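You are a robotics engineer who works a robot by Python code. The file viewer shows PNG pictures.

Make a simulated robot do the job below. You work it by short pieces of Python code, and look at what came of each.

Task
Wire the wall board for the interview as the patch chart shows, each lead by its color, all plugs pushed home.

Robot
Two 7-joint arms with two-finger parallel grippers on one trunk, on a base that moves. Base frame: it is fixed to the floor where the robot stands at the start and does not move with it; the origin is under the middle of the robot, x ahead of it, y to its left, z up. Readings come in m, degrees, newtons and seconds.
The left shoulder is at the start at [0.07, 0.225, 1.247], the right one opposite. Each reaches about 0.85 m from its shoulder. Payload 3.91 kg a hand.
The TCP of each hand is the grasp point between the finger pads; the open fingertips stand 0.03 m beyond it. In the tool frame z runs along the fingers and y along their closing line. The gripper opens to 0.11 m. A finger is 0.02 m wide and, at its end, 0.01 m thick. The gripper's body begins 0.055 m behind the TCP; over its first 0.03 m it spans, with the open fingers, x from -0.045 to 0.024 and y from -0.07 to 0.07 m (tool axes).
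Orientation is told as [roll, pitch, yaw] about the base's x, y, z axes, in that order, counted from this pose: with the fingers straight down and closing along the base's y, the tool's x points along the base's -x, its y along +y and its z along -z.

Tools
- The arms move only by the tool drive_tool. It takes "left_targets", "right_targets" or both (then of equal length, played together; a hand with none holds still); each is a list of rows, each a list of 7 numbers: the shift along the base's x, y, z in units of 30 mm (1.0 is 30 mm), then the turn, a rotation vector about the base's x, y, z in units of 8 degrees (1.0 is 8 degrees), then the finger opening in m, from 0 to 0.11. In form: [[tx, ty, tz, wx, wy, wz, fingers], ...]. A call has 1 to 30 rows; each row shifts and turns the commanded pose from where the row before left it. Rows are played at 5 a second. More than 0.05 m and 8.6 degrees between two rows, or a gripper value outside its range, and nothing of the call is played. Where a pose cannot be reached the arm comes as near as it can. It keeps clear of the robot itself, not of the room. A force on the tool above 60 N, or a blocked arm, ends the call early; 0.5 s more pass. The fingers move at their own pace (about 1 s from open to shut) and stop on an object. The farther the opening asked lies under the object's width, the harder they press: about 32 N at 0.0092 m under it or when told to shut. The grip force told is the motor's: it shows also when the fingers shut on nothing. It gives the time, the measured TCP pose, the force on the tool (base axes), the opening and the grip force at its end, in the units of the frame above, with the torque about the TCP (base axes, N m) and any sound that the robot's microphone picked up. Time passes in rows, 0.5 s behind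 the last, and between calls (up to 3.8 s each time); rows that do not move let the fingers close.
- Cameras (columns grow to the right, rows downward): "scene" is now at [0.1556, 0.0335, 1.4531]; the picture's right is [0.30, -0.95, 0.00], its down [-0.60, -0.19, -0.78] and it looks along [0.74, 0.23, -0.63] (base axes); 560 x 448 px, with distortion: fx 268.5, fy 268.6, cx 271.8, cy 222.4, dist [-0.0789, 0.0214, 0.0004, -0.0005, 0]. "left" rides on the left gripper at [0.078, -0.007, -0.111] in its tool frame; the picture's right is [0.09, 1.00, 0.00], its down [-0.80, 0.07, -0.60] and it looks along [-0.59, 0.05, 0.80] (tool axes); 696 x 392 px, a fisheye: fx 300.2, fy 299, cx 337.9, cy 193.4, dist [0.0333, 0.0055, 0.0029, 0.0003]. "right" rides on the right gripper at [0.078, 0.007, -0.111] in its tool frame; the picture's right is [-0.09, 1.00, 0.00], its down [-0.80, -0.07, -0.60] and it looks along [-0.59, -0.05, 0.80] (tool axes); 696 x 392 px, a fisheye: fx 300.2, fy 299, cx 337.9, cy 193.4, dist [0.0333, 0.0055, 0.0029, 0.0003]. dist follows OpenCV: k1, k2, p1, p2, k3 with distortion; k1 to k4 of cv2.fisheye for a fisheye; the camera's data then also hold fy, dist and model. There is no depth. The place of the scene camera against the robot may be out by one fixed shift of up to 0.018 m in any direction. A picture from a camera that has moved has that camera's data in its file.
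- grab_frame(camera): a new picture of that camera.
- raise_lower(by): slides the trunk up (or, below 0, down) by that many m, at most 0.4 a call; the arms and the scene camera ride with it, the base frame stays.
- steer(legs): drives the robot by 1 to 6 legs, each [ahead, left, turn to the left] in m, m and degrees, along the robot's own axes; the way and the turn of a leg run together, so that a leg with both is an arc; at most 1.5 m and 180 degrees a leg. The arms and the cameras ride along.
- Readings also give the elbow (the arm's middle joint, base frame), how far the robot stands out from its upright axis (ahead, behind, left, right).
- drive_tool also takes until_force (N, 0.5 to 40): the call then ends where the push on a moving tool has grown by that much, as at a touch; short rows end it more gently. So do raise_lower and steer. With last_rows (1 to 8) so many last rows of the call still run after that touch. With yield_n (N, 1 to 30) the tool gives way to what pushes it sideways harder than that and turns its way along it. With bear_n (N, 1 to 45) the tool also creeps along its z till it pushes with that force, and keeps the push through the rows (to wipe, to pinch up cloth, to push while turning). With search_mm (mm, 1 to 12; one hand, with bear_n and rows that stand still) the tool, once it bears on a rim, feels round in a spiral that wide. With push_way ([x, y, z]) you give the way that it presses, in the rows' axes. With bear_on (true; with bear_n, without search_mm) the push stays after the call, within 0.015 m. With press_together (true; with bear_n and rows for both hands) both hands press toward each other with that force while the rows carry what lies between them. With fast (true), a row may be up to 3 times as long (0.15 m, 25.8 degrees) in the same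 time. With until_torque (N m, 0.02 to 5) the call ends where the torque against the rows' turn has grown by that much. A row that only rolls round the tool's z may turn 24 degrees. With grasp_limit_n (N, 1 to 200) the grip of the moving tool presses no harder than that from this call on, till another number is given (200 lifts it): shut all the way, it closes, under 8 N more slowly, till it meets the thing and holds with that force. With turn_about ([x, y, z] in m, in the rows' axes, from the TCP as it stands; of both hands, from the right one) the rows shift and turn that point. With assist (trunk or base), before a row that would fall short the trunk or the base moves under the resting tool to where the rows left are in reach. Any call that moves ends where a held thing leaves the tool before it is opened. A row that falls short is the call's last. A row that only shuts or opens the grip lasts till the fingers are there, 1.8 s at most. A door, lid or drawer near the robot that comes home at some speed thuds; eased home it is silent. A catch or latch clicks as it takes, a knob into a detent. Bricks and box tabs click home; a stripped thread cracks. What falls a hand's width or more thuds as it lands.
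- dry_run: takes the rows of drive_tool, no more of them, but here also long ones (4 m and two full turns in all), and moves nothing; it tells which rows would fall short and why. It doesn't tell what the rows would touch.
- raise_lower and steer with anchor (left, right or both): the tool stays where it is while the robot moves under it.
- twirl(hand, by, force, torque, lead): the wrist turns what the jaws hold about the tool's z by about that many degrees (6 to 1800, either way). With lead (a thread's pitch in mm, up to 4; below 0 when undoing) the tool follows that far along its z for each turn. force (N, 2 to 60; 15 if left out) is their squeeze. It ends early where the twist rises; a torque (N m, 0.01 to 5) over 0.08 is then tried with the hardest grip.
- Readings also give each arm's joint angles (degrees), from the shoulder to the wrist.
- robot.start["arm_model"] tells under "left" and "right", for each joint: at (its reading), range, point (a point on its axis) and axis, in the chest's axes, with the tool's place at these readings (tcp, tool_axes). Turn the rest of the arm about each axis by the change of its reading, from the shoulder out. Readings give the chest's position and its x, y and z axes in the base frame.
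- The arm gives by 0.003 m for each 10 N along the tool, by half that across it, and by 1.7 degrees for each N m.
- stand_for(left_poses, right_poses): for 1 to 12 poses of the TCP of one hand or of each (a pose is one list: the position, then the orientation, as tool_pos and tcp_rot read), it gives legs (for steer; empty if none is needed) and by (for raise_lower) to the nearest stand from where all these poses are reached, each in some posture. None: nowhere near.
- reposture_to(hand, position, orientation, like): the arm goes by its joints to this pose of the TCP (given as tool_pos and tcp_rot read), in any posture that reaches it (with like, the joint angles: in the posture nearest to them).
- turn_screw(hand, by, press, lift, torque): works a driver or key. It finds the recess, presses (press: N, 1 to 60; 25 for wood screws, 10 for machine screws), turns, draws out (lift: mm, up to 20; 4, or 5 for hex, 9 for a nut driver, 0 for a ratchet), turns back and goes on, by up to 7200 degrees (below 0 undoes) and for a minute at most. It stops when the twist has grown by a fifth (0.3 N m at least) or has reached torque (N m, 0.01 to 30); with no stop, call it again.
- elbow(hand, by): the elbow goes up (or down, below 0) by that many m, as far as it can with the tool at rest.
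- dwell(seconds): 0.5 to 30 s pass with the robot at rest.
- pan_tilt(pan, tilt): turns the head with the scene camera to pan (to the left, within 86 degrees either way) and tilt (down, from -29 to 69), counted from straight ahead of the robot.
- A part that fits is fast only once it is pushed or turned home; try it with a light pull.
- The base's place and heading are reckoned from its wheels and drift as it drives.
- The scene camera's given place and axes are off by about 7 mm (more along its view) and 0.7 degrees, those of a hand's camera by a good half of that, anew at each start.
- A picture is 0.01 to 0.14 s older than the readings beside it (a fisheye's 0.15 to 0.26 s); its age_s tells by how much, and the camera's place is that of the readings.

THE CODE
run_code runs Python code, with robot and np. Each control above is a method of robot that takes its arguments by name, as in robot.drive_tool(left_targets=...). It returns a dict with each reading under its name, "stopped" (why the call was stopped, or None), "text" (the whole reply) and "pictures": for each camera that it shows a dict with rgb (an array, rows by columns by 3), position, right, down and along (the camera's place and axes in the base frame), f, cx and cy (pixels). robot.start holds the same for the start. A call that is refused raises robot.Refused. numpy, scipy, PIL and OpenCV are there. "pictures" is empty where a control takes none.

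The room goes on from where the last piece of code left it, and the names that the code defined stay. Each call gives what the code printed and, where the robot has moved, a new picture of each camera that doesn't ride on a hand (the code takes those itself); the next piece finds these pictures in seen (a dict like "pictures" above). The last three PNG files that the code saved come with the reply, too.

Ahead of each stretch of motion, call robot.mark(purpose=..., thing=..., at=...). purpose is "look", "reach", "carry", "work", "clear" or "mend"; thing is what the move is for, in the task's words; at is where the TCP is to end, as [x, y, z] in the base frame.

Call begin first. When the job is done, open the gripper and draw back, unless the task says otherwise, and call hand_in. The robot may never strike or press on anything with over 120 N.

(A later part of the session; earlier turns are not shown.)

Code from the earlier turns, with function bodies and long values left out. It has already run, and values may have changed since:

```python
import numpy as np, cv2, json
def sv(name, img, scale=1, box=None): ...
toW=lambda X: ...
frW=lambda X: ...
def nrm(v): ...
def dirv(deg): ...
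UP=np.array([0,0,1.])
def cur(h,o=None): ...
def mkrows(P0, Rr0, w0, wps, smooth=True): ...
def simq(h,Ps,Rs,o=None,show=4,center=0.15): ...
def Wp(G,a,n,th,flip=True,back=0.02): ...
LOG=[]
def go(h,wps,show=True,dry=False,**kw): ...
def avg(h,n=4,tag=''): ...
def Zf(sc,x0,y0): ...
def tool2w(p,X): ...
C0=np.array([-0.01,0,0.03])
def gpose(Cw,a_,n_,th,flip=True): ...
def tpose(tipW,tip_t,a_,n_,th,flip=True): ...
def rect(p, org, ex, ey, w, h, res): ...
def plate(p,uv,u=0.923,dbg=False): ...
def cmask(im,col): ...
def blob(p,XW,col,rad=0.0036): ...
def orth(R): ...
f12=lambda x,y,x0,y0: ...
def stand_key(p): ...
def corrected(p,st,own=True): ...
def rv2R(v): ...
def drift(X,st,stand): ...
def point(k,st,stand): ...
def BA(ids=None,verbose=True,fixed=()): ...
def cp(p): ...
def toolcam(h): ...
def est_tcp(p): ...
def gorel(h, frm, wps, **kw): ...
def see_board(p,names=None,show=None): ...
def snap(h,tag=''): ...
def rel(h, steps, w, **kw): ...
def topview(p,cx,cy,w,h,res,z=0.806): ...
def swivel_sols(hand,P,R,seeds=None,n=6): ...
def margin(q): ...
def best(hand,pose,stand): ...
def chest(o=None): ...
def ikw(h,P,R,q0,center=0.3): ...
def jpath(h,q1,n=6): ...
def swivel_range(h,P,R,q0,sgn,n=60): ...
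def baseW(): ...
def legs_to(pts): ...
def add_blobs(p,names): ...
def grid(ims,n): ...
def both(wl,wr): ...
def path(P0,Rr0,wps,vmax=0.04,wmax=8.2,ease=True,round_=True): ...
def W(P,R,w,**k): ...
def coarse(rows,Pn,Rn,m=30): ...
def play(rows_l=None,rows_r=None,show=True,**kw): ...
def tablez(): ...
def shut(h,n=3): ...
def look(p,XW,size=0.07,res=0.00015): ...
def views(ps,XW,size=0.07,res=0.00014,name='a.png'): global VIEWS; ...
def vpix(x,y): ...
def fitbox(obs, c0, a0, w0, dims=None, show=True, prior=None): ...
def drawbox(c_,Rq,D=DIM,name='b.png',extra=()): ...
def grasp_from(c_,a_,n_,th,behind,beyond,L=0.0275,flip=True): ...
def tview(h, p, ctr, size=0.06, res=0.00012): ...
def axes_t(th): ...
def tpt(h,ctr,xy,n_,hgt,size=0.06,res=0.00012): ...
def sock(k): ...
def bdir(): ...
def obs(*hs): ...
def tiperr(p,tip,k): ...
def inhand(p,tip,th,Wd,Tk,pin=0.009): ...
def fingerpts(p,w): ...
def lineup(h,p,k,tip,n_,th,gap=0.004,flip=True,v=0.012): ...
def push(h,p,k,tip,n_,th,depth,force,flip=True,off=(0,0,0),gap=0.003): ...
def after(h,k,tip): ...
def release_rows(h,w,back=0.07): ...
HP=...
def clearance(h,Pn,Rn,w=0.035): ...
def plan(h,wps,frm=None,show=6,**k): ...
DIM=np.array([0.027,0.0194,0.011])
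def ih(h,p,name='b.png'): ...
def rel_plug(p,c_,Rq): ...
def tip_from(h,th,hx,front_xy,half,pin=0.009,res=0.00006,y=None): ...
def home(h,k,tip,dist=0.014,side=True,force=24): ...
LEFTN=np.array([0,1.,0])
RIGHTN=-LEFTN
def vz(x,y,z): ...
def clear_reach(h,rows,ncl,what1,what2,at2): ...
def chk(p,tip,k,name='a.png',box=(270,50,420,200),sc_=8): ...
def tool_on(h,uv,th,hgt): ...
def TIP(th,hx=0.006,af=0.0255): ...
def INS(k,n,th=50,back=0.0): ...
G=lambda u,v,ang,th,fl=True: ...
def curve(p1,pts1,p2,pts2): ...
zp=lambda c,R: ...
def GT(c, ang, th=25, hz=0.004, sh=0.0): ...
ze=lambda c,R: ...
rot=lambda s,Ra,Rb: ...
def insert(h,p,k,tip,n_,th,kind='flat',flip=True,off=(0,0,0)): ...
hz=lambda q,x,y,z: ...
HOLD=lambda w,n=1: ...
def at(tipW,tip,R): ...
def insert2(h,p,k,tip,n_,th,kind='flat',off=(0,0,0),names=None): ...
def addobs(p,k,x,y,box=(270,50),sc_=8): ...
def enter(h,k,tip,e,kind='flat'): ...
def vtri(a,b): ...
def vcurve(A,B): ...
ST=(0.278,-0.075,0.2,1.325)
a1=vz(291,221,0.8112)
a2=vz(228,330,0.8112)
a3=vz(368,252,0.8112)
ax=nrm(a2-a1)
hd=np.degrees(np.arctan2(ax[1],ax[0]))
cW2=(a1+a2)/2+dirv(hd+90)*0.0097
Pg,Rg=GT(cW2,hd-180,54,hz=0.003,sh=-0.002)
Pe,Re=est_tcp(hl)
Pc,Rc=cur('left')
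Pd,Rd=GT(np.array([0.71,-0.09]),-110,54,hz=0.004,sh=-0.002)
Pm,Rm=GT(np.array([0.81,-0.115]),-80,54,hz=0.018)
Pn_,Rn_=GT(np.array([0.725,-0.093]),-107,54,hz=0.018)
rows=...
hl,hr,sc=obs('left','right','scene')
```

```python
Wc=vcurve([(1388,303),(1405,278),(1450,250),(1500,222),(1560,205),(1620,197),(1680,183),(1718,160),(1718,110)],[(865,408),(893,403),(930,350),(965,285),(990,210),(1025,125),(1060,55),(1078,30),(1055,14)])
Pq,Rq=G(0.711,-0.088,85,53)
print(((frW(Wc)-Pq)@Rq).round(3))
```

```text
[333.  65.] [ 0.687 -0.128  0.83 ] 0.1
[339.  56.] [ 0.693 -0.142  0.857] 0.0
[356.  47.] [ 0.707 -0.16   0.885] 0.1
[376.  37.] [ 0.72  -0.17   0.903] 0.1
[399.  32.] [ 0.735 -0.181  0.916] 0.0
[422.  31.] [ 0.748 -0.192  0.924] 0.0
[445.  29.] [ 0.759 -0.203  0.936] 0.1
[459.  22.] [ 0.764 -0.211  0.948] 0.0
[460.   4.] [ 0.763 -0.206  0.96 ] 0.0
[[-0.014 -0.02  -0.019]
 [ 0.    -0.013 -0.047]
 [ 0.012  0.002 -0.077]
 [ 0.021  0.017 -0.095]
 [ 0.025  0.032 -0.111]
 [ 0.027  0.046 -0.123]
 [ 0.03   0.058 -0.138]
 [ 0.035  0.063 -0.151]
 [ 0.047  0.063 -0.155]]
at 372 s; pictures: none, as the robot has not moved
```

```python
Pc,Rc=cur('left')
views([cp(sc)],[0.86,-0.03,0.81],size=0.12,res=0.0002,name='a.png')
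PB,RB=GT(np.array([0.861,-0.012]),-82,50,hz=0.002)
Ppre=PB-0.05*RB[:,2]+frW([-0.01,0,0.005])
rows=plan('left',[W(Pc,Rc,0.046,n=3),W(Pc-0.03*Rc[:,2]+[0,0,0.008],Rc,0.046,v=0.02),W(Ppre,RB,0.028,v=0.03)],show=0)
o=clear_reach('left',rows,5,'second white plug','second yellow plug',PB)
hl,hr,sc=obs('left','right','scene')
views([cp(hl),cp(sc),cp(hr)],[0.72,-0.12,0.83],size=0.18,res=0.0003,name='a.png')
```

```text
10 rows; every row is in reach
clear: body-board 0.034 (row 10), fingers-board 0.073, body-table 0.027, fingers-table 0.005
t=376.0 stopped=None
 left W=[0.8436 0.0486 0.8653] rpy=[-0.3, 49.9, 111.2] F=[-0.2 -0.4 -0.1] M=[0.01 0.02 0.01] w=0.0277 g=0.0 q=[73, 36, -120, 65, -8, 37, -124]
 left joints allow a turn about the tool's z of: [70.0, -360.0]
[[], [], ['host', 'cue', 'audio', 'hostmic', 'guestmic', 'speaker', 'widecam']]
at 376 s; pictures: scene, a.png
```

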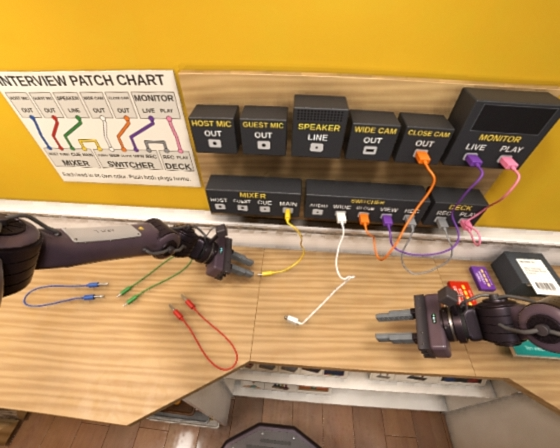

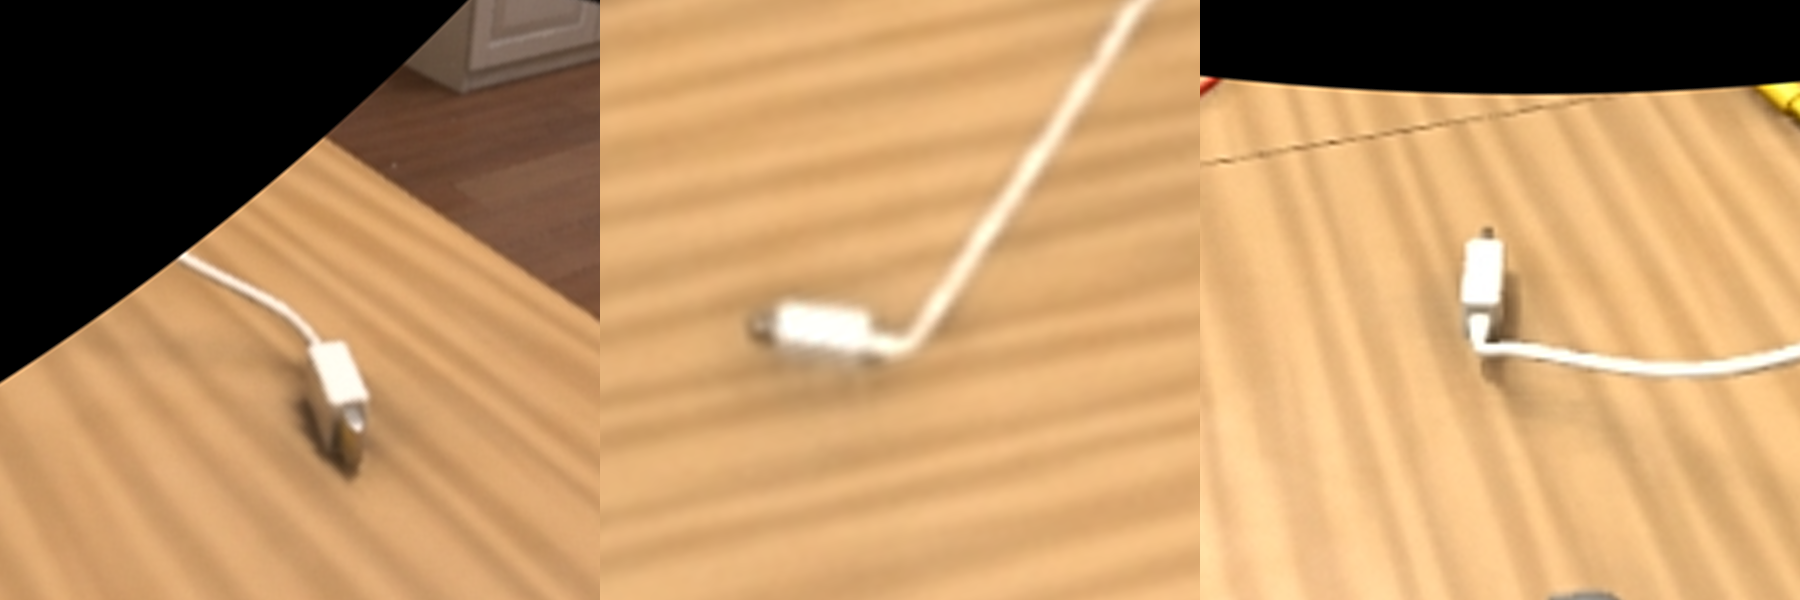

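```python
ob=[((-1,1,1),(1463,299)),((-1,1,-1),(1502,303)),((1,1,1),(1468,240)),((1,1,-1),(1503,241)),((-1,-1,1),(1463,338)),((-1,-1,-1),(1500,340)),
    ((-1,1,-1),(310,346)),((-1,1,1),(345,342)),((1,1,-1),(331,404)),((1,1,1),(368,400))]
cW2,RW2=fitbox(ob,np.array([0.715,-0.088,0.81]),dirv(78),UP,show=False)
Wc=vcurve([(1480,347),(1530,352),(1600,365),(1680,370),(1750,363),(1795,352)],[(880,345),(905,347),(940,305),(990,225),(1040,150),(1090,75),(1135,5)])
for th in (53,58,63,68): print(th,best('right',INS('widecam',RIGHTN,th),ST),best('right',INS('widecam',LEFTN,th),ST),best('right',G(0.715,-0.09,78,th),ST))
views([cp(sc),cp(hr)],[0.85,-0.29,1.1],size=0.36,res=0.0005,name='a.png')
```

```text
c [ 0.7193 -0.1038  0.824 ] a [0.3265 0.865  0.3809] w [-0.0199  0.4092 -0.9122] dims [0.027  0.0194 0.011 ] rms 4.420682464103271
[356.  68.] [ 0.714 -0.118  0.808] 0.0
[370.  69.] [ 0.725 -0.137  0.824] 0.1
[389.  73.] [ 0.741 -0.152  0.831] 0.0
[410.  75.] [ 0.757 -0.17   0.845] 0.0
[429.  74.] [ 0.768 -0.185  0.861] 0.0
[441.  71.] [ 0.774 -0.193  0.873] 0.1
53 (30, [12, 42, -8, 113, -27, -5, -38]) (3, [21, -20, -34, 95, 75, -5, 57]) (33, [47, 42, -96, 86, -14, 11, -138])
58 (27, [10, 40, -8, 116, -23, -11, -41]) (7, [18, -16, -35, 100, 72, -10, 57]) (33, [46, 42, -97, 84, -8, 17, -138])
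63 (24, [9, 38, -10, 119, -17, -18, -44]) (11, [17, -11, -36, 105, 69, -15, 58]) (34, [45, 42, -99, 81, -3, 23, -138])
68 (22, [42, 67, -61, 121, 16, -24, -26]) (17, [16, -5, -38, 109, 67, -21, 61]) (35, [44, 41, -101, 77, 4, 29, -136])
at 376 s; pictures: a.png
```

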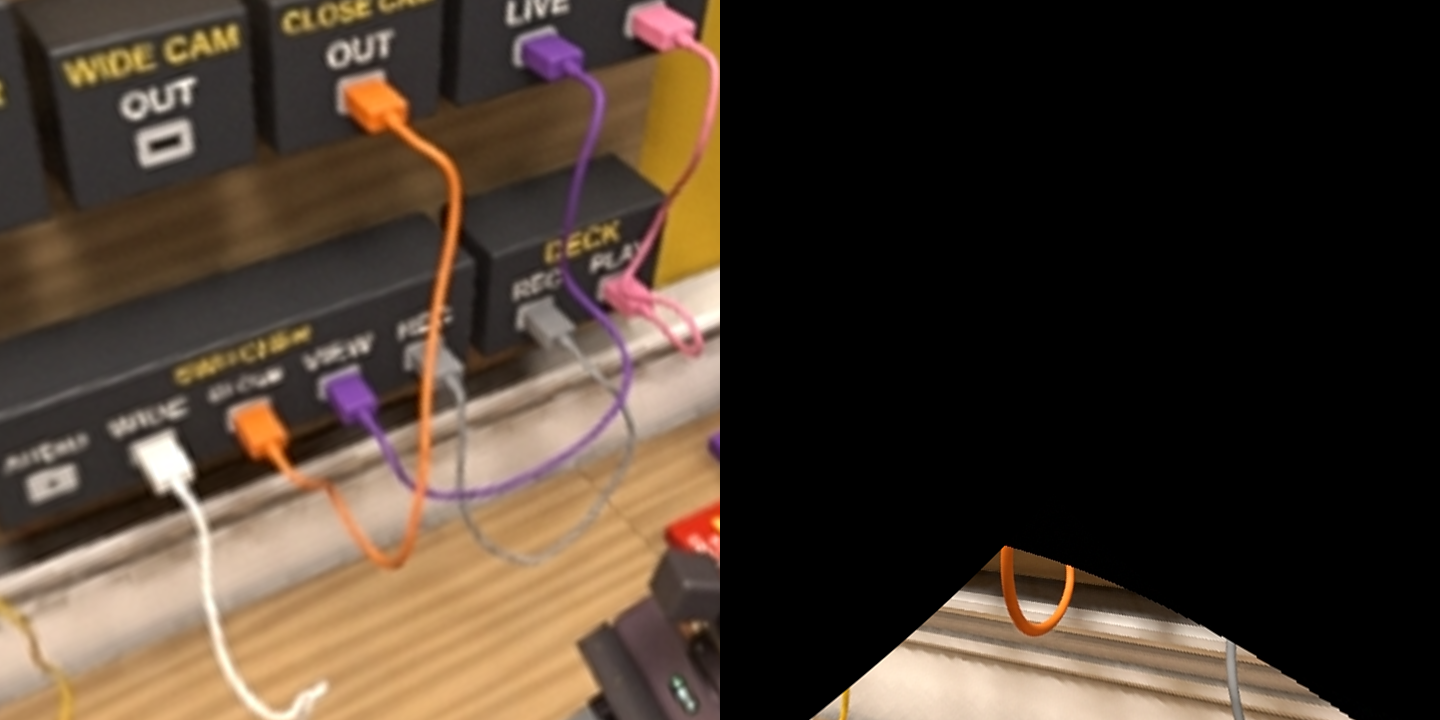

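```python
sc2=[p for p in (LOG.values() if isinstance(LOG,dict) else LOG) if p['cam']=='scene' and p['stand']==2][-1]
views([cp(hl),cp(sc),cp(hr)],[0.72,-0.12,0.83],size=0.18,res=0.0003,name='b.png')
ob=[((a,w,-t),xy) for (a,w,t),xy in ob]
cW2,RW2=fitbox(ob,np.array([0.715,-0.088,0.81]),dirv(78),UP,show=True)
views([cp(sc),cp(sc2)],[0.85,-0.29,1.1],size=0.36,res=0.0005,name='a.png')
```

```text
c [ 0.7211 -0.0962  0.8093] a [ 0.3105  0.9506 -0.0063] w [0.0053 0.0049 1.    ] dims [0.027  0.0194 0.011 ] rms 0.40111608019154243
at 376 s; pictures: b.png, a.png
```

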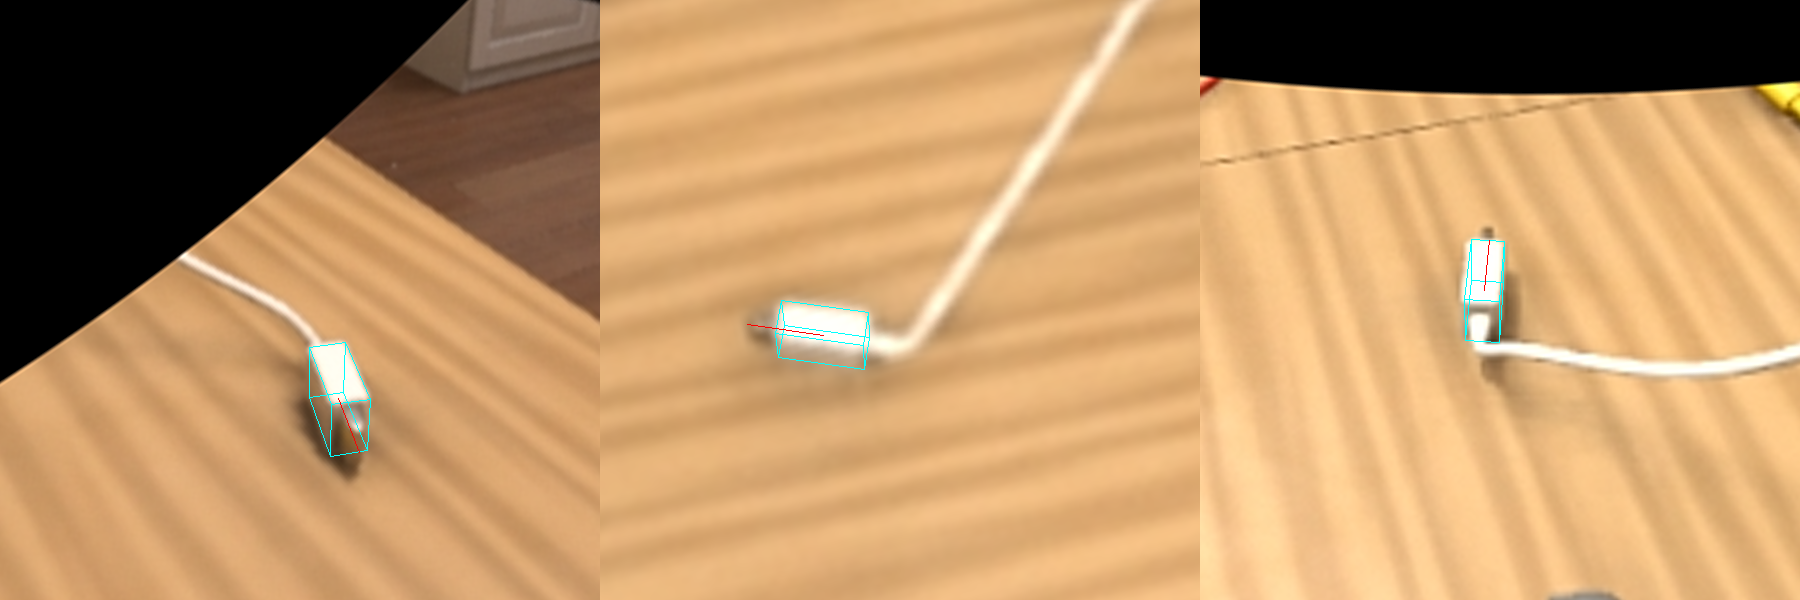

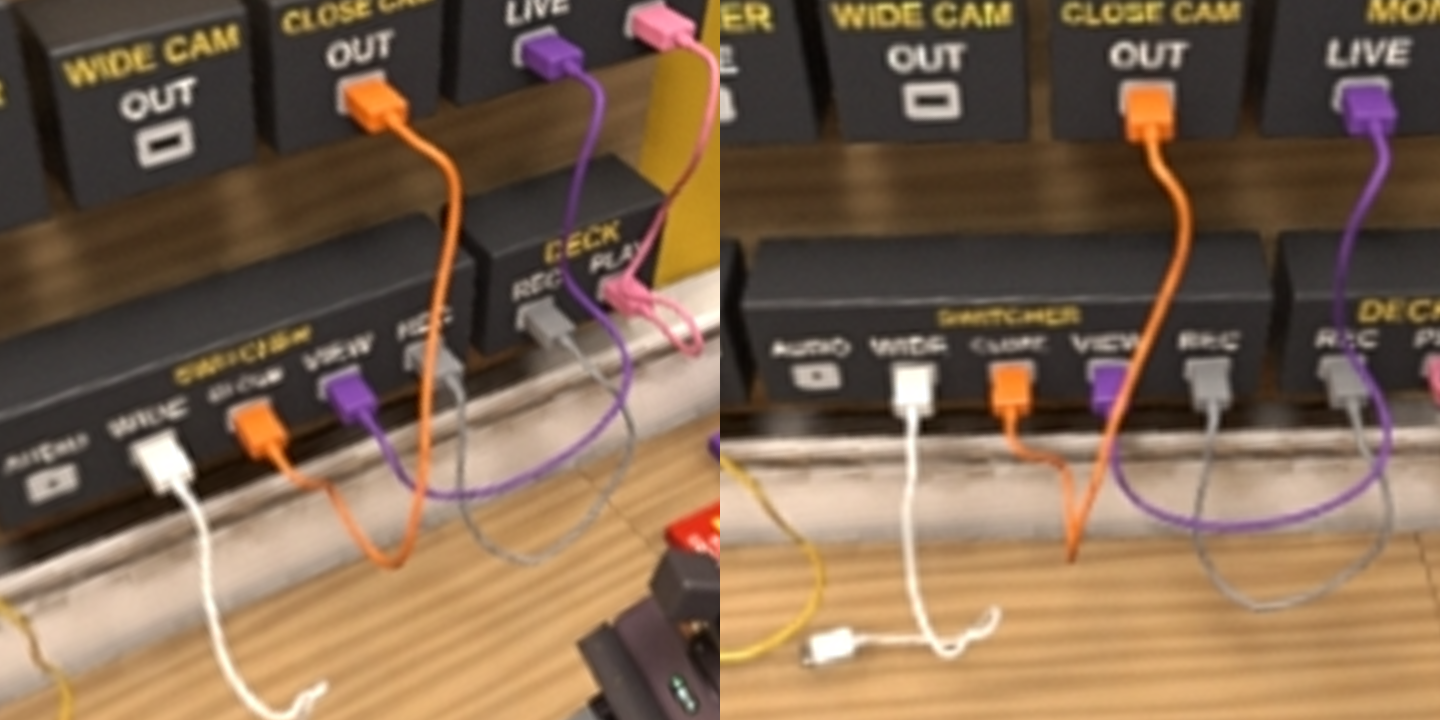

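```python
Oc=vcurve([(398,125),(430,150),(453,180),(452,240),(438,310),(427,390),(422,470),(412,540),(392,565)],[(1150,135),(1157,170),(1180,200),(1186,235),(1165,300),(1135,370),(1108,440),(1088,505),(1073,555)])
print(HP.round(3))
for n_,nm in ((RIGHTN,'R'),(LEFTN,'L')):
  for th in (55,62,68):
    P,R=INS('widecam',n_,th); print(nm,th); print(((frW(Oc[:6])-P)@R).round(3))
```

```text
[426. 164.] [ 0.874 -0.323  1.212] 0.0
[431. 172.] [ 0.85  -0.326  1.211] 0.0
[434. 181.] [ 0.843 -0.335  1.196] 0.0
[427. 195.] [ 0.837 -0.332  1.167] 0.0
[416. 209.] [ 0.831 -0.322  1.134] 0.2
[405. 226.] [ 0.814 -0.308  1.1  ] 0.1
[396. 242.] [ 0.796 -0.296  1.067] 0.1
[387. 256.] [ 0.787 -0.287  1.03 ] 0.1
[380. 259.] [ 0.806 -0.286  0.993] 1.6
[[-0.024 -0.07  -0.055]
 [-0.024 -0.07  -0.1  ]
 [-0.024  0.07  -0.055]
 [-0.024  0.07  -0.1  ]
 [ 0.024 -0.07  -0.055]
 [ 0.024 -0.07  -0.1  ]
 [ 0.024  0.07  -0.055]
 [ 0.024  0.07  -0.1  ]
 [-0.045 -0.025 -0.055]
 [-0.045 -0.025 -0.1  ]
 [-0.045  0.025 -0.055]
 [-0.045  0.025 -0.1  ]
 [ 0.098 -0.02  -0.111]
 [ 0.098  0.02  -0.111]
 [ 0.073 -0.02  -0.093]
 [ 0.073  0.02  -0.093]
 [ 0.088 -0.02  -0.133]
 [ 0.088  0.02  -0.133]
 [ 0.1   -0.02  -0.099]
 [ 0.1    0.02  -0.099]]
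R 55
[[ 0.069  0.002 -0.045]
 [ 0.058  0.004 -0.067]
 [ 0.062  0.019 -0.077]
 [ 0.056  0.047 -0.081]
 [ 0.044  0.081 -0.08 ]
 [ 0.023  0.114 -0.086]]
R 62
[[ 0.078  0.002 -0.035]
 [ 0.069  0.004 -0.058]
 [ 0.074  0.019 -0.068]
 [ 0.069  0.047 -0.072]
 [ 0.057  0.081 -0.073]
 [ 0.037  0.114 -0.081]]
R 68
[[ 0.084  0.002 -0.026]
 [ 0.078  0.004 -0.049]
 [ 0.084  0.019 -0.058]
 [ 0.079  0.047 -0.063]
 [ 0.068  0.081 -0.065]
 [ 0.048  0.114 -0.075]]
L 55
[[-0.098 -0.002  0.072]
 [-0.114 -0.004  0.054]
 [-0.126 -0.019  0.054]
 [-0.127 -0.047  0.047]
 [-0.122 -0.081  0.036]
 [-0.12  -0.114  0.015]]
L 62
[[-0.103 -0.002  0.061]
 [-0.117 -0.004  0.041]
 [-0.128 -0.019  0.039]
 [-0.128 -0.047  0.033]
 [-0.122 -0.081  0.022]
 [-0.117 -0.114  0.001]]
L 68
[[-0.105 -0.002  0.051]
 [-0.117 -0.004  0.03 ]
 [-0.128 -0.019  0.027]
 [-0.128 -0.047  0.02 ]
 [-0.121 -0.081  0.011]
 [-0.114 -0.114 -0.01 ]]
at 376 s; pictures: none, as the robot has not moved
```

```python
hdW=np.degrees(np.arctan2(RW2[1,0],RW2[0,0])); aWp=dirv(hdW)
def GB(c,hd,th,hz,behind=0.0165,L=0.027): return gpose(np.r_[c[:2],tablez()+hz]+dirv(hd)*(L/2-behind),dirv(hd),UP,th)
Pg,Rg=GB(cW2,hdW,61,0.004)
print(((frW(Wc)-Pg)@Rg).round(3))
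pre=Pg+frW(-0.025*aWp+np.array([0,0,0.03]))
rows=plan('right',[W(pre+frW(-0.03*aWp+[-0.012,0,0.03]),Rg,0.028),W(pre,Rg,0.028,v=0.02)],show=0)
robot.mark(purpose='reach',thing='second white plug',at=list(map(float,Pg)))
o=play(rows_r=rows+HOLD(0.028))
hl,hr,sc=obs('left','right','scene')
views([cp(hl),cp(sc),cp(hr)],cW2,size=0.09,res=0.00015,name='a.png')
```

```text
[[-0.016  0.     0.011]
 [-0.009  0.016 -0.01 ]
 [-0.008  0.036 -0.022]
 [-0.002  0.057 -0.039]
 [ 0.008  0.072 -0.056]
 [ 0.015  0.08  -0.067]]
6 rows; every row is in reach
clear: body-board 0.171 (row 6), fingers-board 0.205, body-table 0.045, fingers-table 0.034
t=377.8 stopped=None
 right W=[ 0.7062 -0.1424  0.8576] rpy=[-0.1, 60.6, -94.6] F=[0.9 0.2 0.3] M=[ 0.03 -0.02  0.03] w=0.0276 g=0.2 q=[43, 53, -94, 95, -5, 14, -137]
 right joints allow a turn about the tool's z of: [360.0, -60.0]
[[], [], ['audio', 'hostmic', 'guestmic', 'speaker', 'widecam']]
at 378 s; pictures: scene, a.png
```

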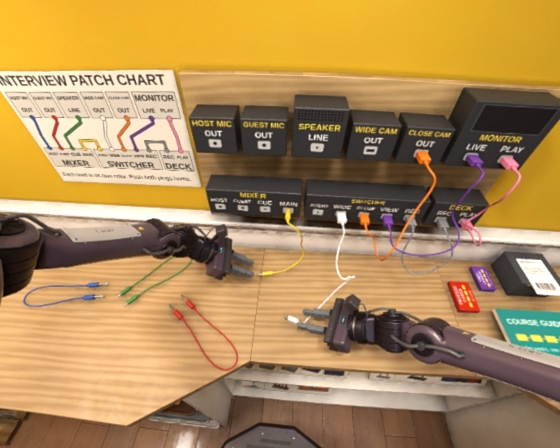

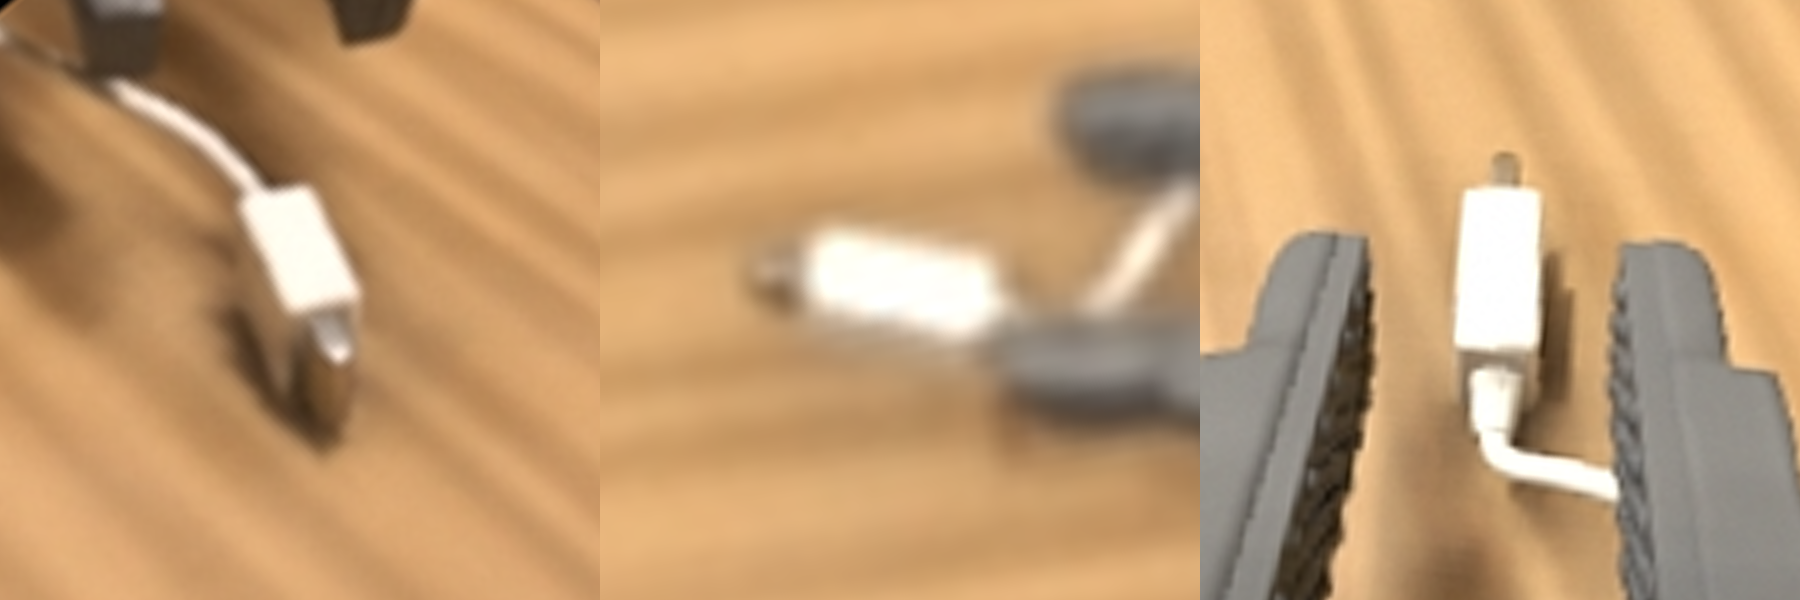

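```python
f1=vz(1502,188,0.8196); r1=vz(1496,348,0.8196); print(f1,r1,np.linalg.norm(f1-r1))
ax=nrm(f1-r1); hdW=np.degrees(np.arctan2(ax[1],ax[0])); cW2=(f1+r1)/2; print(hdW,cW2)
Pg,Rg=GB(cW2,hdW,61,0.004)
Pe,Re=est_tcp(hr)
rows=path(Pe,Re,[W(Pg+frW(-0.005*ax+np.array([0,0,0.011])),Rg,0.026,v=0.014),W(Pg,Rg,0.026,v=0.007)])[0]
o=play(rows_r=rows+HOLD(0.026))
hl,hr,sc=obs('left','right','scene')
views([cp(hl),cp(sc),cp(hr)],cW2,size=0.09,res=0.00015,name='a.png')
```

```text
[ 0.725  -0.0837  0.8196] [ 0.7166 -0.1101  0.8196] 0.027734958753756485
72.43683629720127 [ 0.7208 -0.0969  0.8196]
t=378.8 stopped=None
 right W=[ 0.7133 -0.1193  0.826 ] rpy=[-0.1, 61.3, -94.4] F=[-0.  -0.2  0.6] M=[-0.03  0.01 -0.02] w=0.0259 g=0.0 q=[41, 46, -94, 87, -2, 16, -138]
 right joints allow a turn about the tool's z of: [360.0, -60.0]
[[], [], ['guest', 'hostmic', 'guestmic', 'speaker', 'widecam']]
at 379 s; pictures: scene, a.png
```

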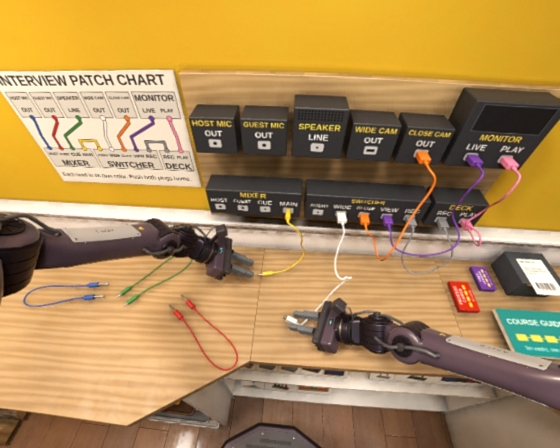

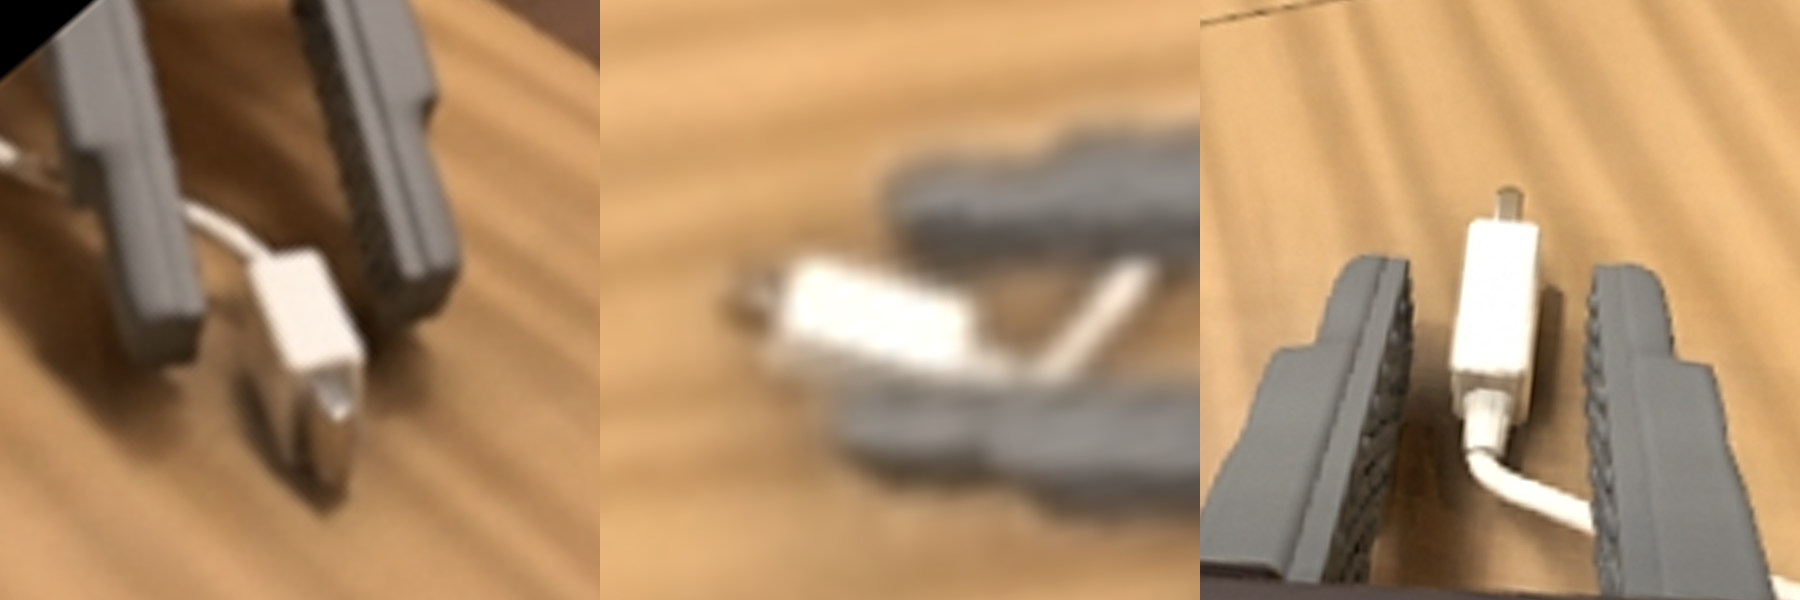

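```python
o=shut('right')
hl,hr,sc=obs('left','right','scene')
views([cp(hl),cp(sc),cp(hr)],cW2,size=0.09,res=0.00015,name='a.png'); ih('right',hr)
Pe,Re=est_tcp(hr); print('C0 z',toW(Pe+Re@C0)[2]-tablez())
```

```text
t=379.8 stopped=None
 right W=[ 0.7134 -0.1194  0.8264] rpy=[-0.2, 61.3, -94.5] F=[ 1.  -0.2  0. ] M=[-0.01  0.   -0.01] w=0.0105 g=31.8 q=[41, 46, -94, 87, -3, 16, -138]
 right joints allow a turn about the tool's z of: [360.0, -60.0]
[[], [], ['cue', 'hostmic', 'guestmic', 'speaker', 'widecam']]
C0 z 0.003355339497856269
at 380 s; pictures: scene, a.png, b.png
```

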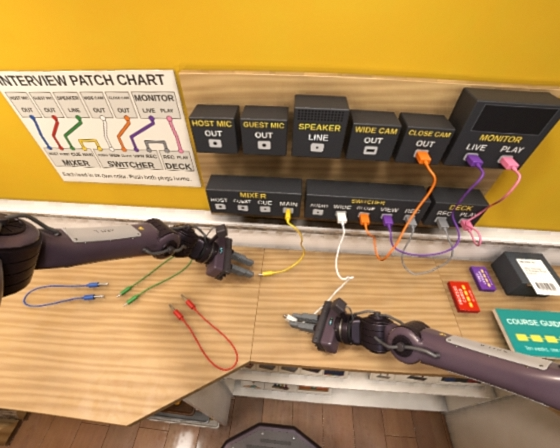

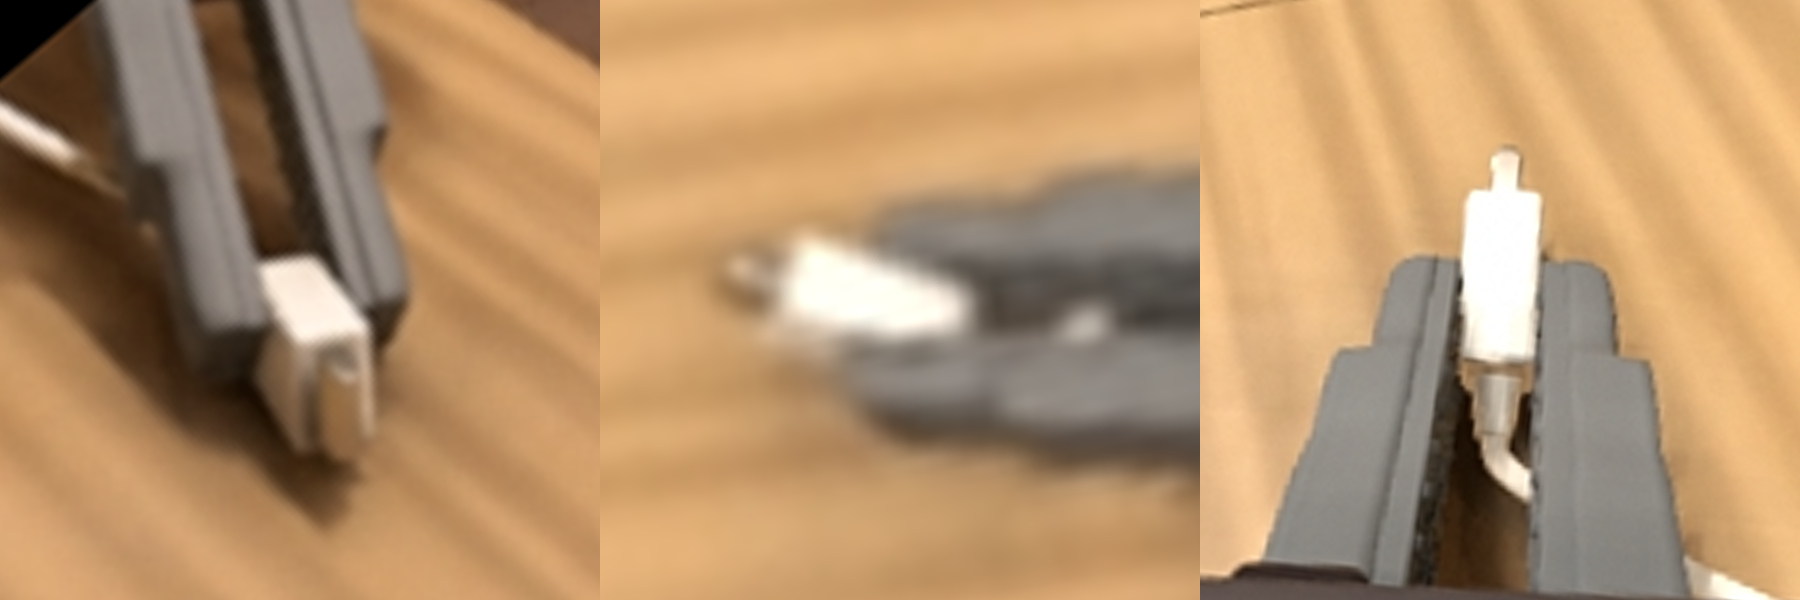

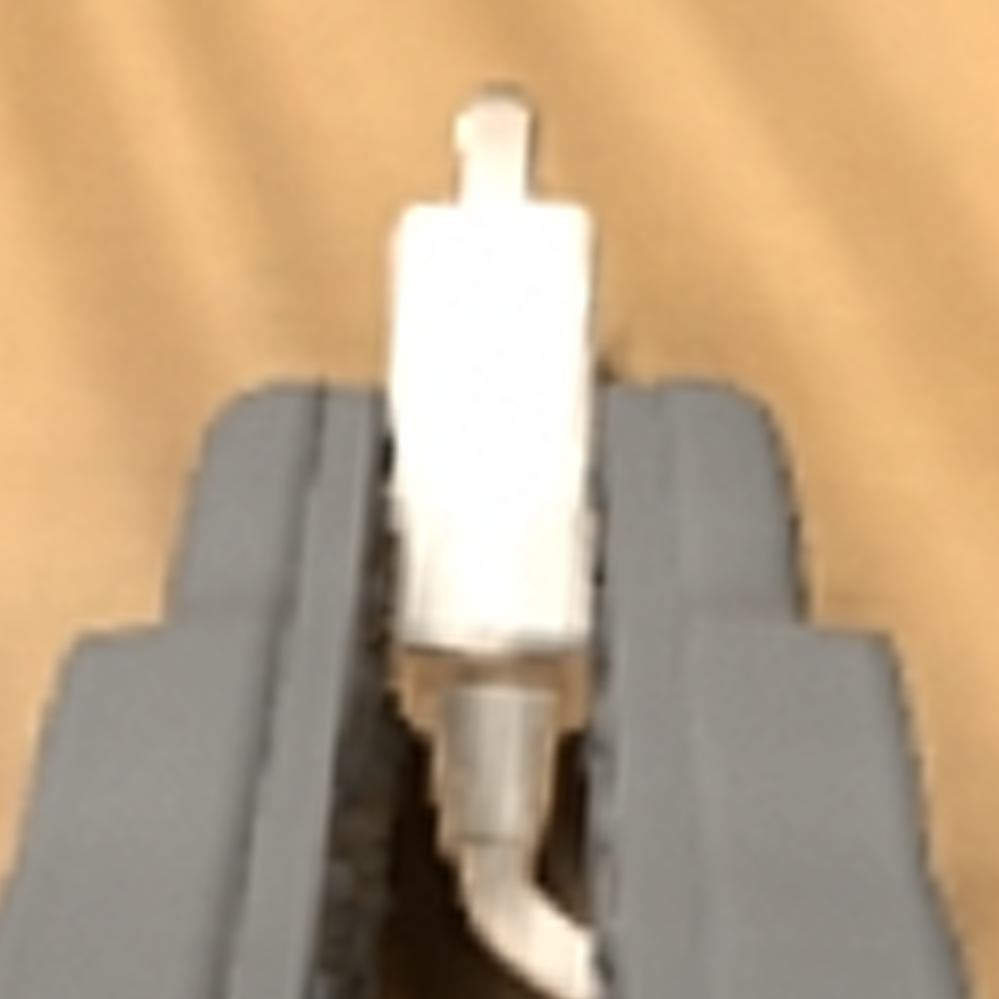

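```python
ob=[((1,1,-1),(1467,191)),((1,1,1),(1541,193)),((-1,1,-1),(1462,360)),((-1,1,1),(1535,362)),
    ((-1,1,1),(256,263)),((-1,1,-1),(318,255)),((1,1,1),(298,346)),((1,1,-1),(371,330)),((1,-1,1),(298,453)),((1,-1,-1),(376,437))]
c_,Rq=fitbox(ob,np.array([0.721,-0.096,0.812]),dirv(72),UP)
thW,hxW=rel_plug(hr,c_,Rq)
print(toW(frW(c_))+Rq@np.array([-0.0135,-0.0097,0]), tablez())
```

```text
c [ 0.7221 -0.0923  0.813 ] a [0.2885 0.9346 0.2079] w [-0.0608 -0.1988  0.9782] dims [0.027  0.0194 0.011 ] rms 0.7253384201043557
theta 49.2901912197995 a_y -0.011488595977902718 centre a,n,y 0.008682368438714104 0.008056437501602166 -0.00029988287068722784
[ 0.7188 -0.103   0.8007] 0.7999900887626101
at 380 s; pictures: b.png
```

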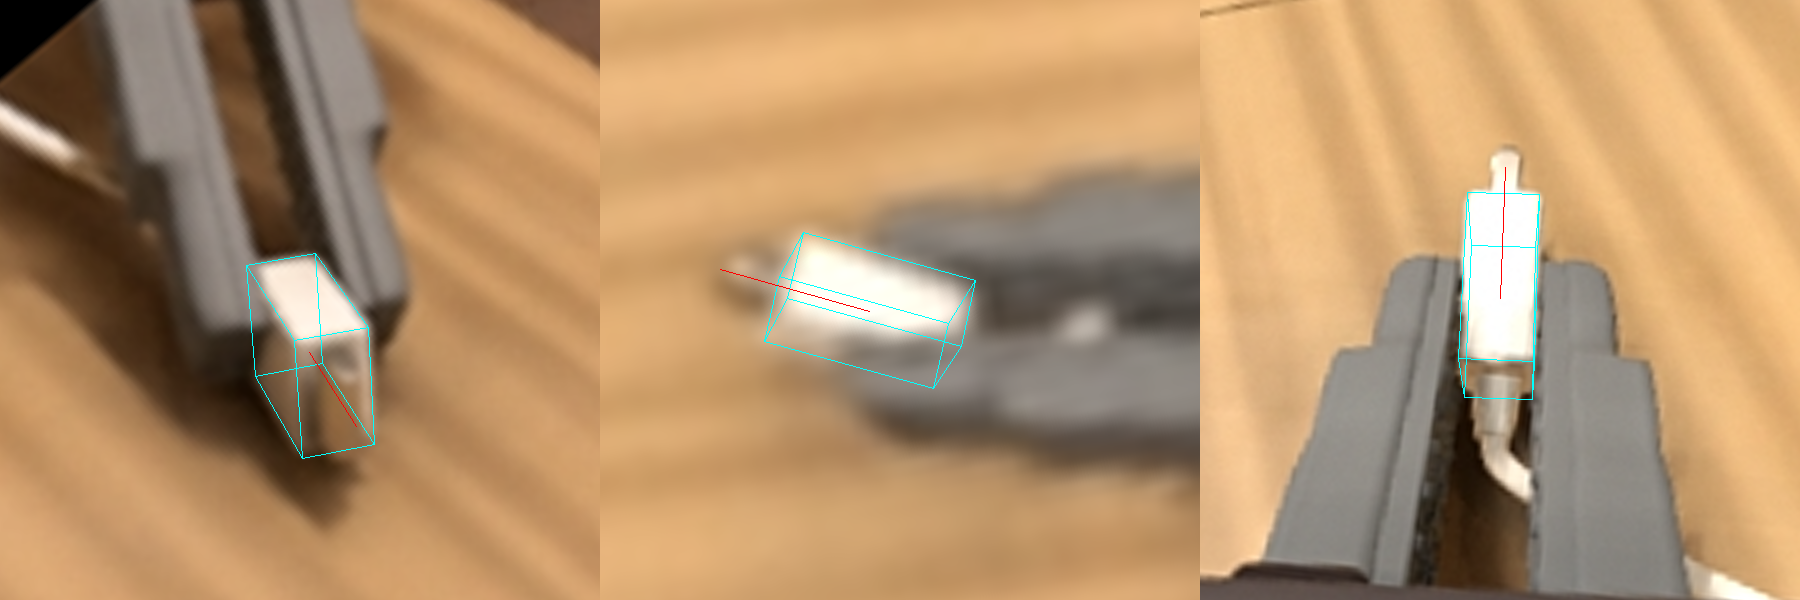

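```python
k='widecam'; thW=49.3
tipW2=tip_from('right',thW,0.008,(494,205),0.0097); print(tipW2)
aW=bdir(); P1,R1=tpose(sock(k)-0.018*aW,tipW2,aW,RIGHTN,thW)
Pe,Re=est_tcp(hr)
wps=[W(*at([0.73,-0.08,0.86],tipW2,rot(0.05,Re,R1)),0,v=0.025),W(*at([0.755,-0.15,1.02],tipW2,rot(0.55,Re,R1)),0),W(*at([0.80,-0.2,1.17],tipW2,R1),0),W(*at(sock(k)-0.05*aW,tipW2,R1),0),W(P1,R1,0,v=0.014)]
rows=plan('right',wps,frm=(Pe,Re),show=5)
from scipy.spatial import ConvexHull
HB=[(np.array([-0.024,-0.07,-0.1]),np.array([0.024,0.07,-0.055])),(np.array([-0.045,-0.03,-0.25]),np.array([0.045,0.03,-0.1])),(np.array([0.024,-0.025,-0.135]),np.array([0.1,0.025,-0.093])),(np.array([-0.01,-0.03,-0.055]),np.array([0.01,0.03,0.03]))]
def dense(C,n=6): 
    C=np.array(C); t=np.linspace(0,len(C)-1,n*len(C)); return np.array([np.interp(t,range(len(C)),C[:,j]) for j in range(3)]).T
def cordgap(C,Pn,Rn):
    C=frW(dense(C)); out=[]
    for P,R in zip(Pn,Rn):
        X=(C-P)@R; out.append(min(np.linalg.norm(np.maximum(0,np.maximum(lo-X,X-hi)),axis=1).min() for lo,hi in HB))
    return np.round(out,3)
_,Pn,Rn=path(Pe,Re,wps); print(cordgap(Oc,Pn,Rn))
P2,_=tpose(sock(k)+0.009*aW,tipW2,aW,RIGHTN,thW); print(cordgap(Oc,[P2],[R1]))
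```

```text
front a 0.022552402890301745 y -0.00021700800204189647
[ 0.0166 -0.0002  0.0487]
18 rows; every row is in reach
clear: body-board 0.075 (row 18), fingers-board 0.037, body-table 0.013, fingers-table 0.003
0 [  41   45  -94   86   -3   16 -138] 0.0 elb [ 0.5  -0.5   1.15]
5 [  31   61  -77  103   -1   22 -108] 0.0 elb [ 0.44 -0.55  1.18]
10 [ 16  73 -59 120  14  17 -65] 0.0 elb [ 0.39 -0.58  1.22]
15 [ 20  81 -44 129  14   0 -22] 0.0 elb [ 0.39 -0.6   1.27]
18 [ 27  72 -41 120   2   2 -20] 0.0 elb [ 0.41 -0.58  1.24]
[0.113 0.104 0.094 0.072 0.058 0.048 0.04  0.036 0.04  0.046 0.049 0.051 0.06  0.07  0.077 0.062 0.05  0.04  0.032]
[0.012]
at 380 s; pictures: scene
```

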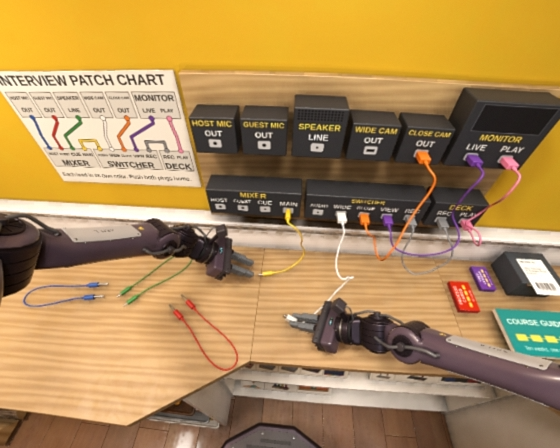

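```python
robot.mark(purpose='carry',thing='second white plug to WIDE CAM OUT',at=list(map(float,P1)))
o=play(rows_r=rows+HOLD(0.0))
hr,sc=obs('right','scene'); print(tiperr(hr,tipW2,k)); chk(hr,tipW2,k)
Pe,Re=est_tcp(hr); views([cp(hr),cp(sc)],toW(Pe+Re@tipW2)-0.015*aW,size=0.08,name='b.png')
```

```text
t=384.5 stopped=None
 right W=[ 0.8394 -0.2407  1.2127] rpy=[-89.9, 0.3, 144.6] F=[-0.5  0.  -0.6] M=[0. 0. 0.] w=0.0104 g=32.1 q=[39, 76, -57, 120, 9, 2, -18]
 right joints allow a turn about the tool's z of: [190.0, -150.0]
[['cue', 'audio', 'widecam'], ['host', 'guest', 'cue', 'audio', 'hostmic', 'guestmic', 'speaker', 'widecam']]
[-0.0176 -0.0012 -0.0016]
at 385 s; pictures: scene, a.png, b.png
```

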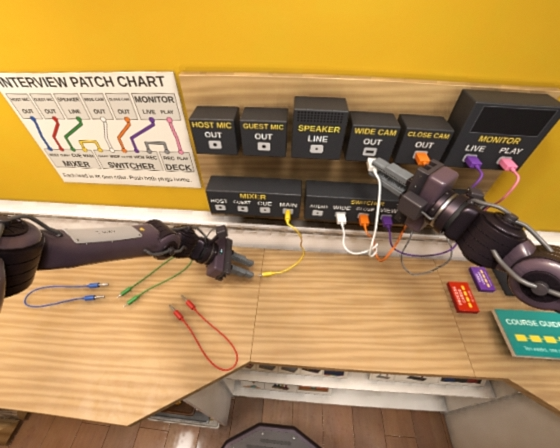

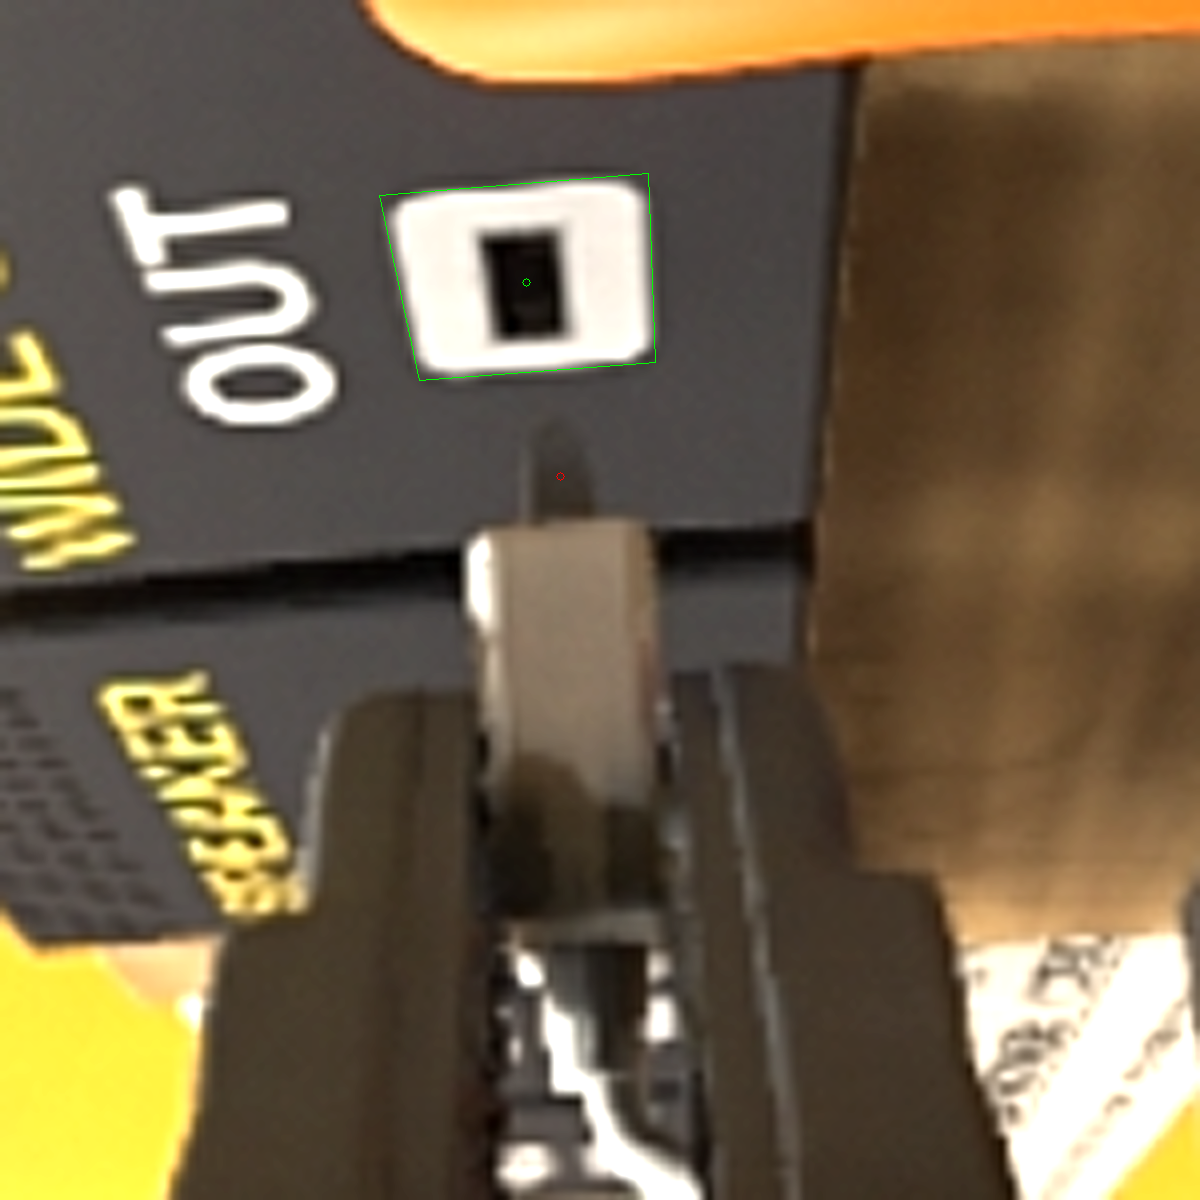

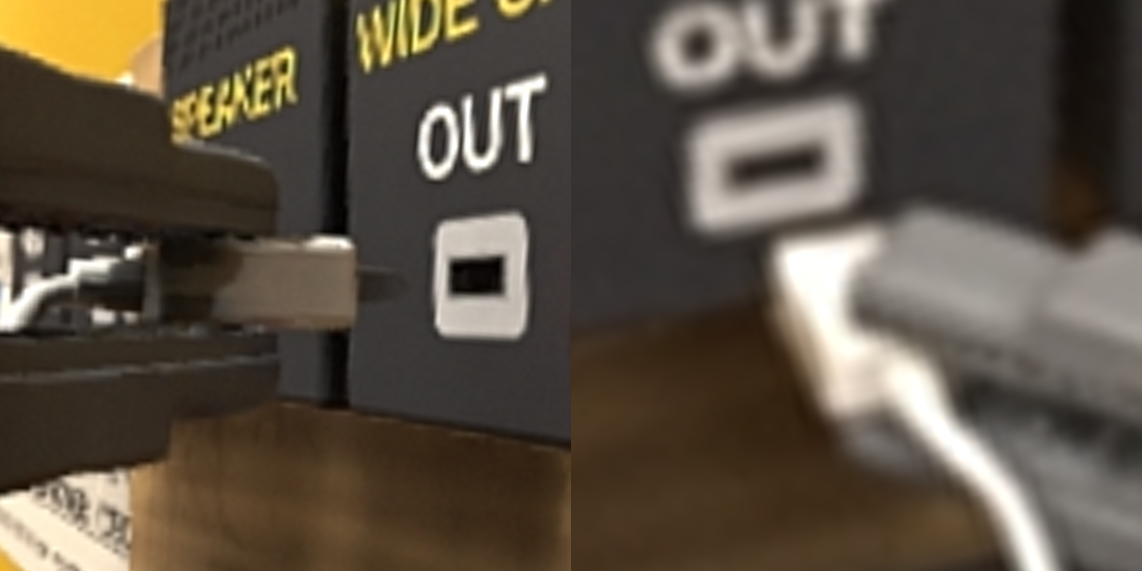

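```python
def predbox(p,tip,th,D=None,pin=0.009):
    Pe,Re=est_tcp(p); a_,n_=axes_t(th); D=DIM if D is None else np.array(D)
    c_=toW(Pe+Re@(tip-a_*(pin+D[0]/2))); a=toW(Re@a_); n=toW(Re@n_)
    drawbox(c_,np.c_[a,n,np.cross(a,n)],D)
predbox(hr,tipW2,thW)
```

```text
at 385 s; pictures: b.png
```

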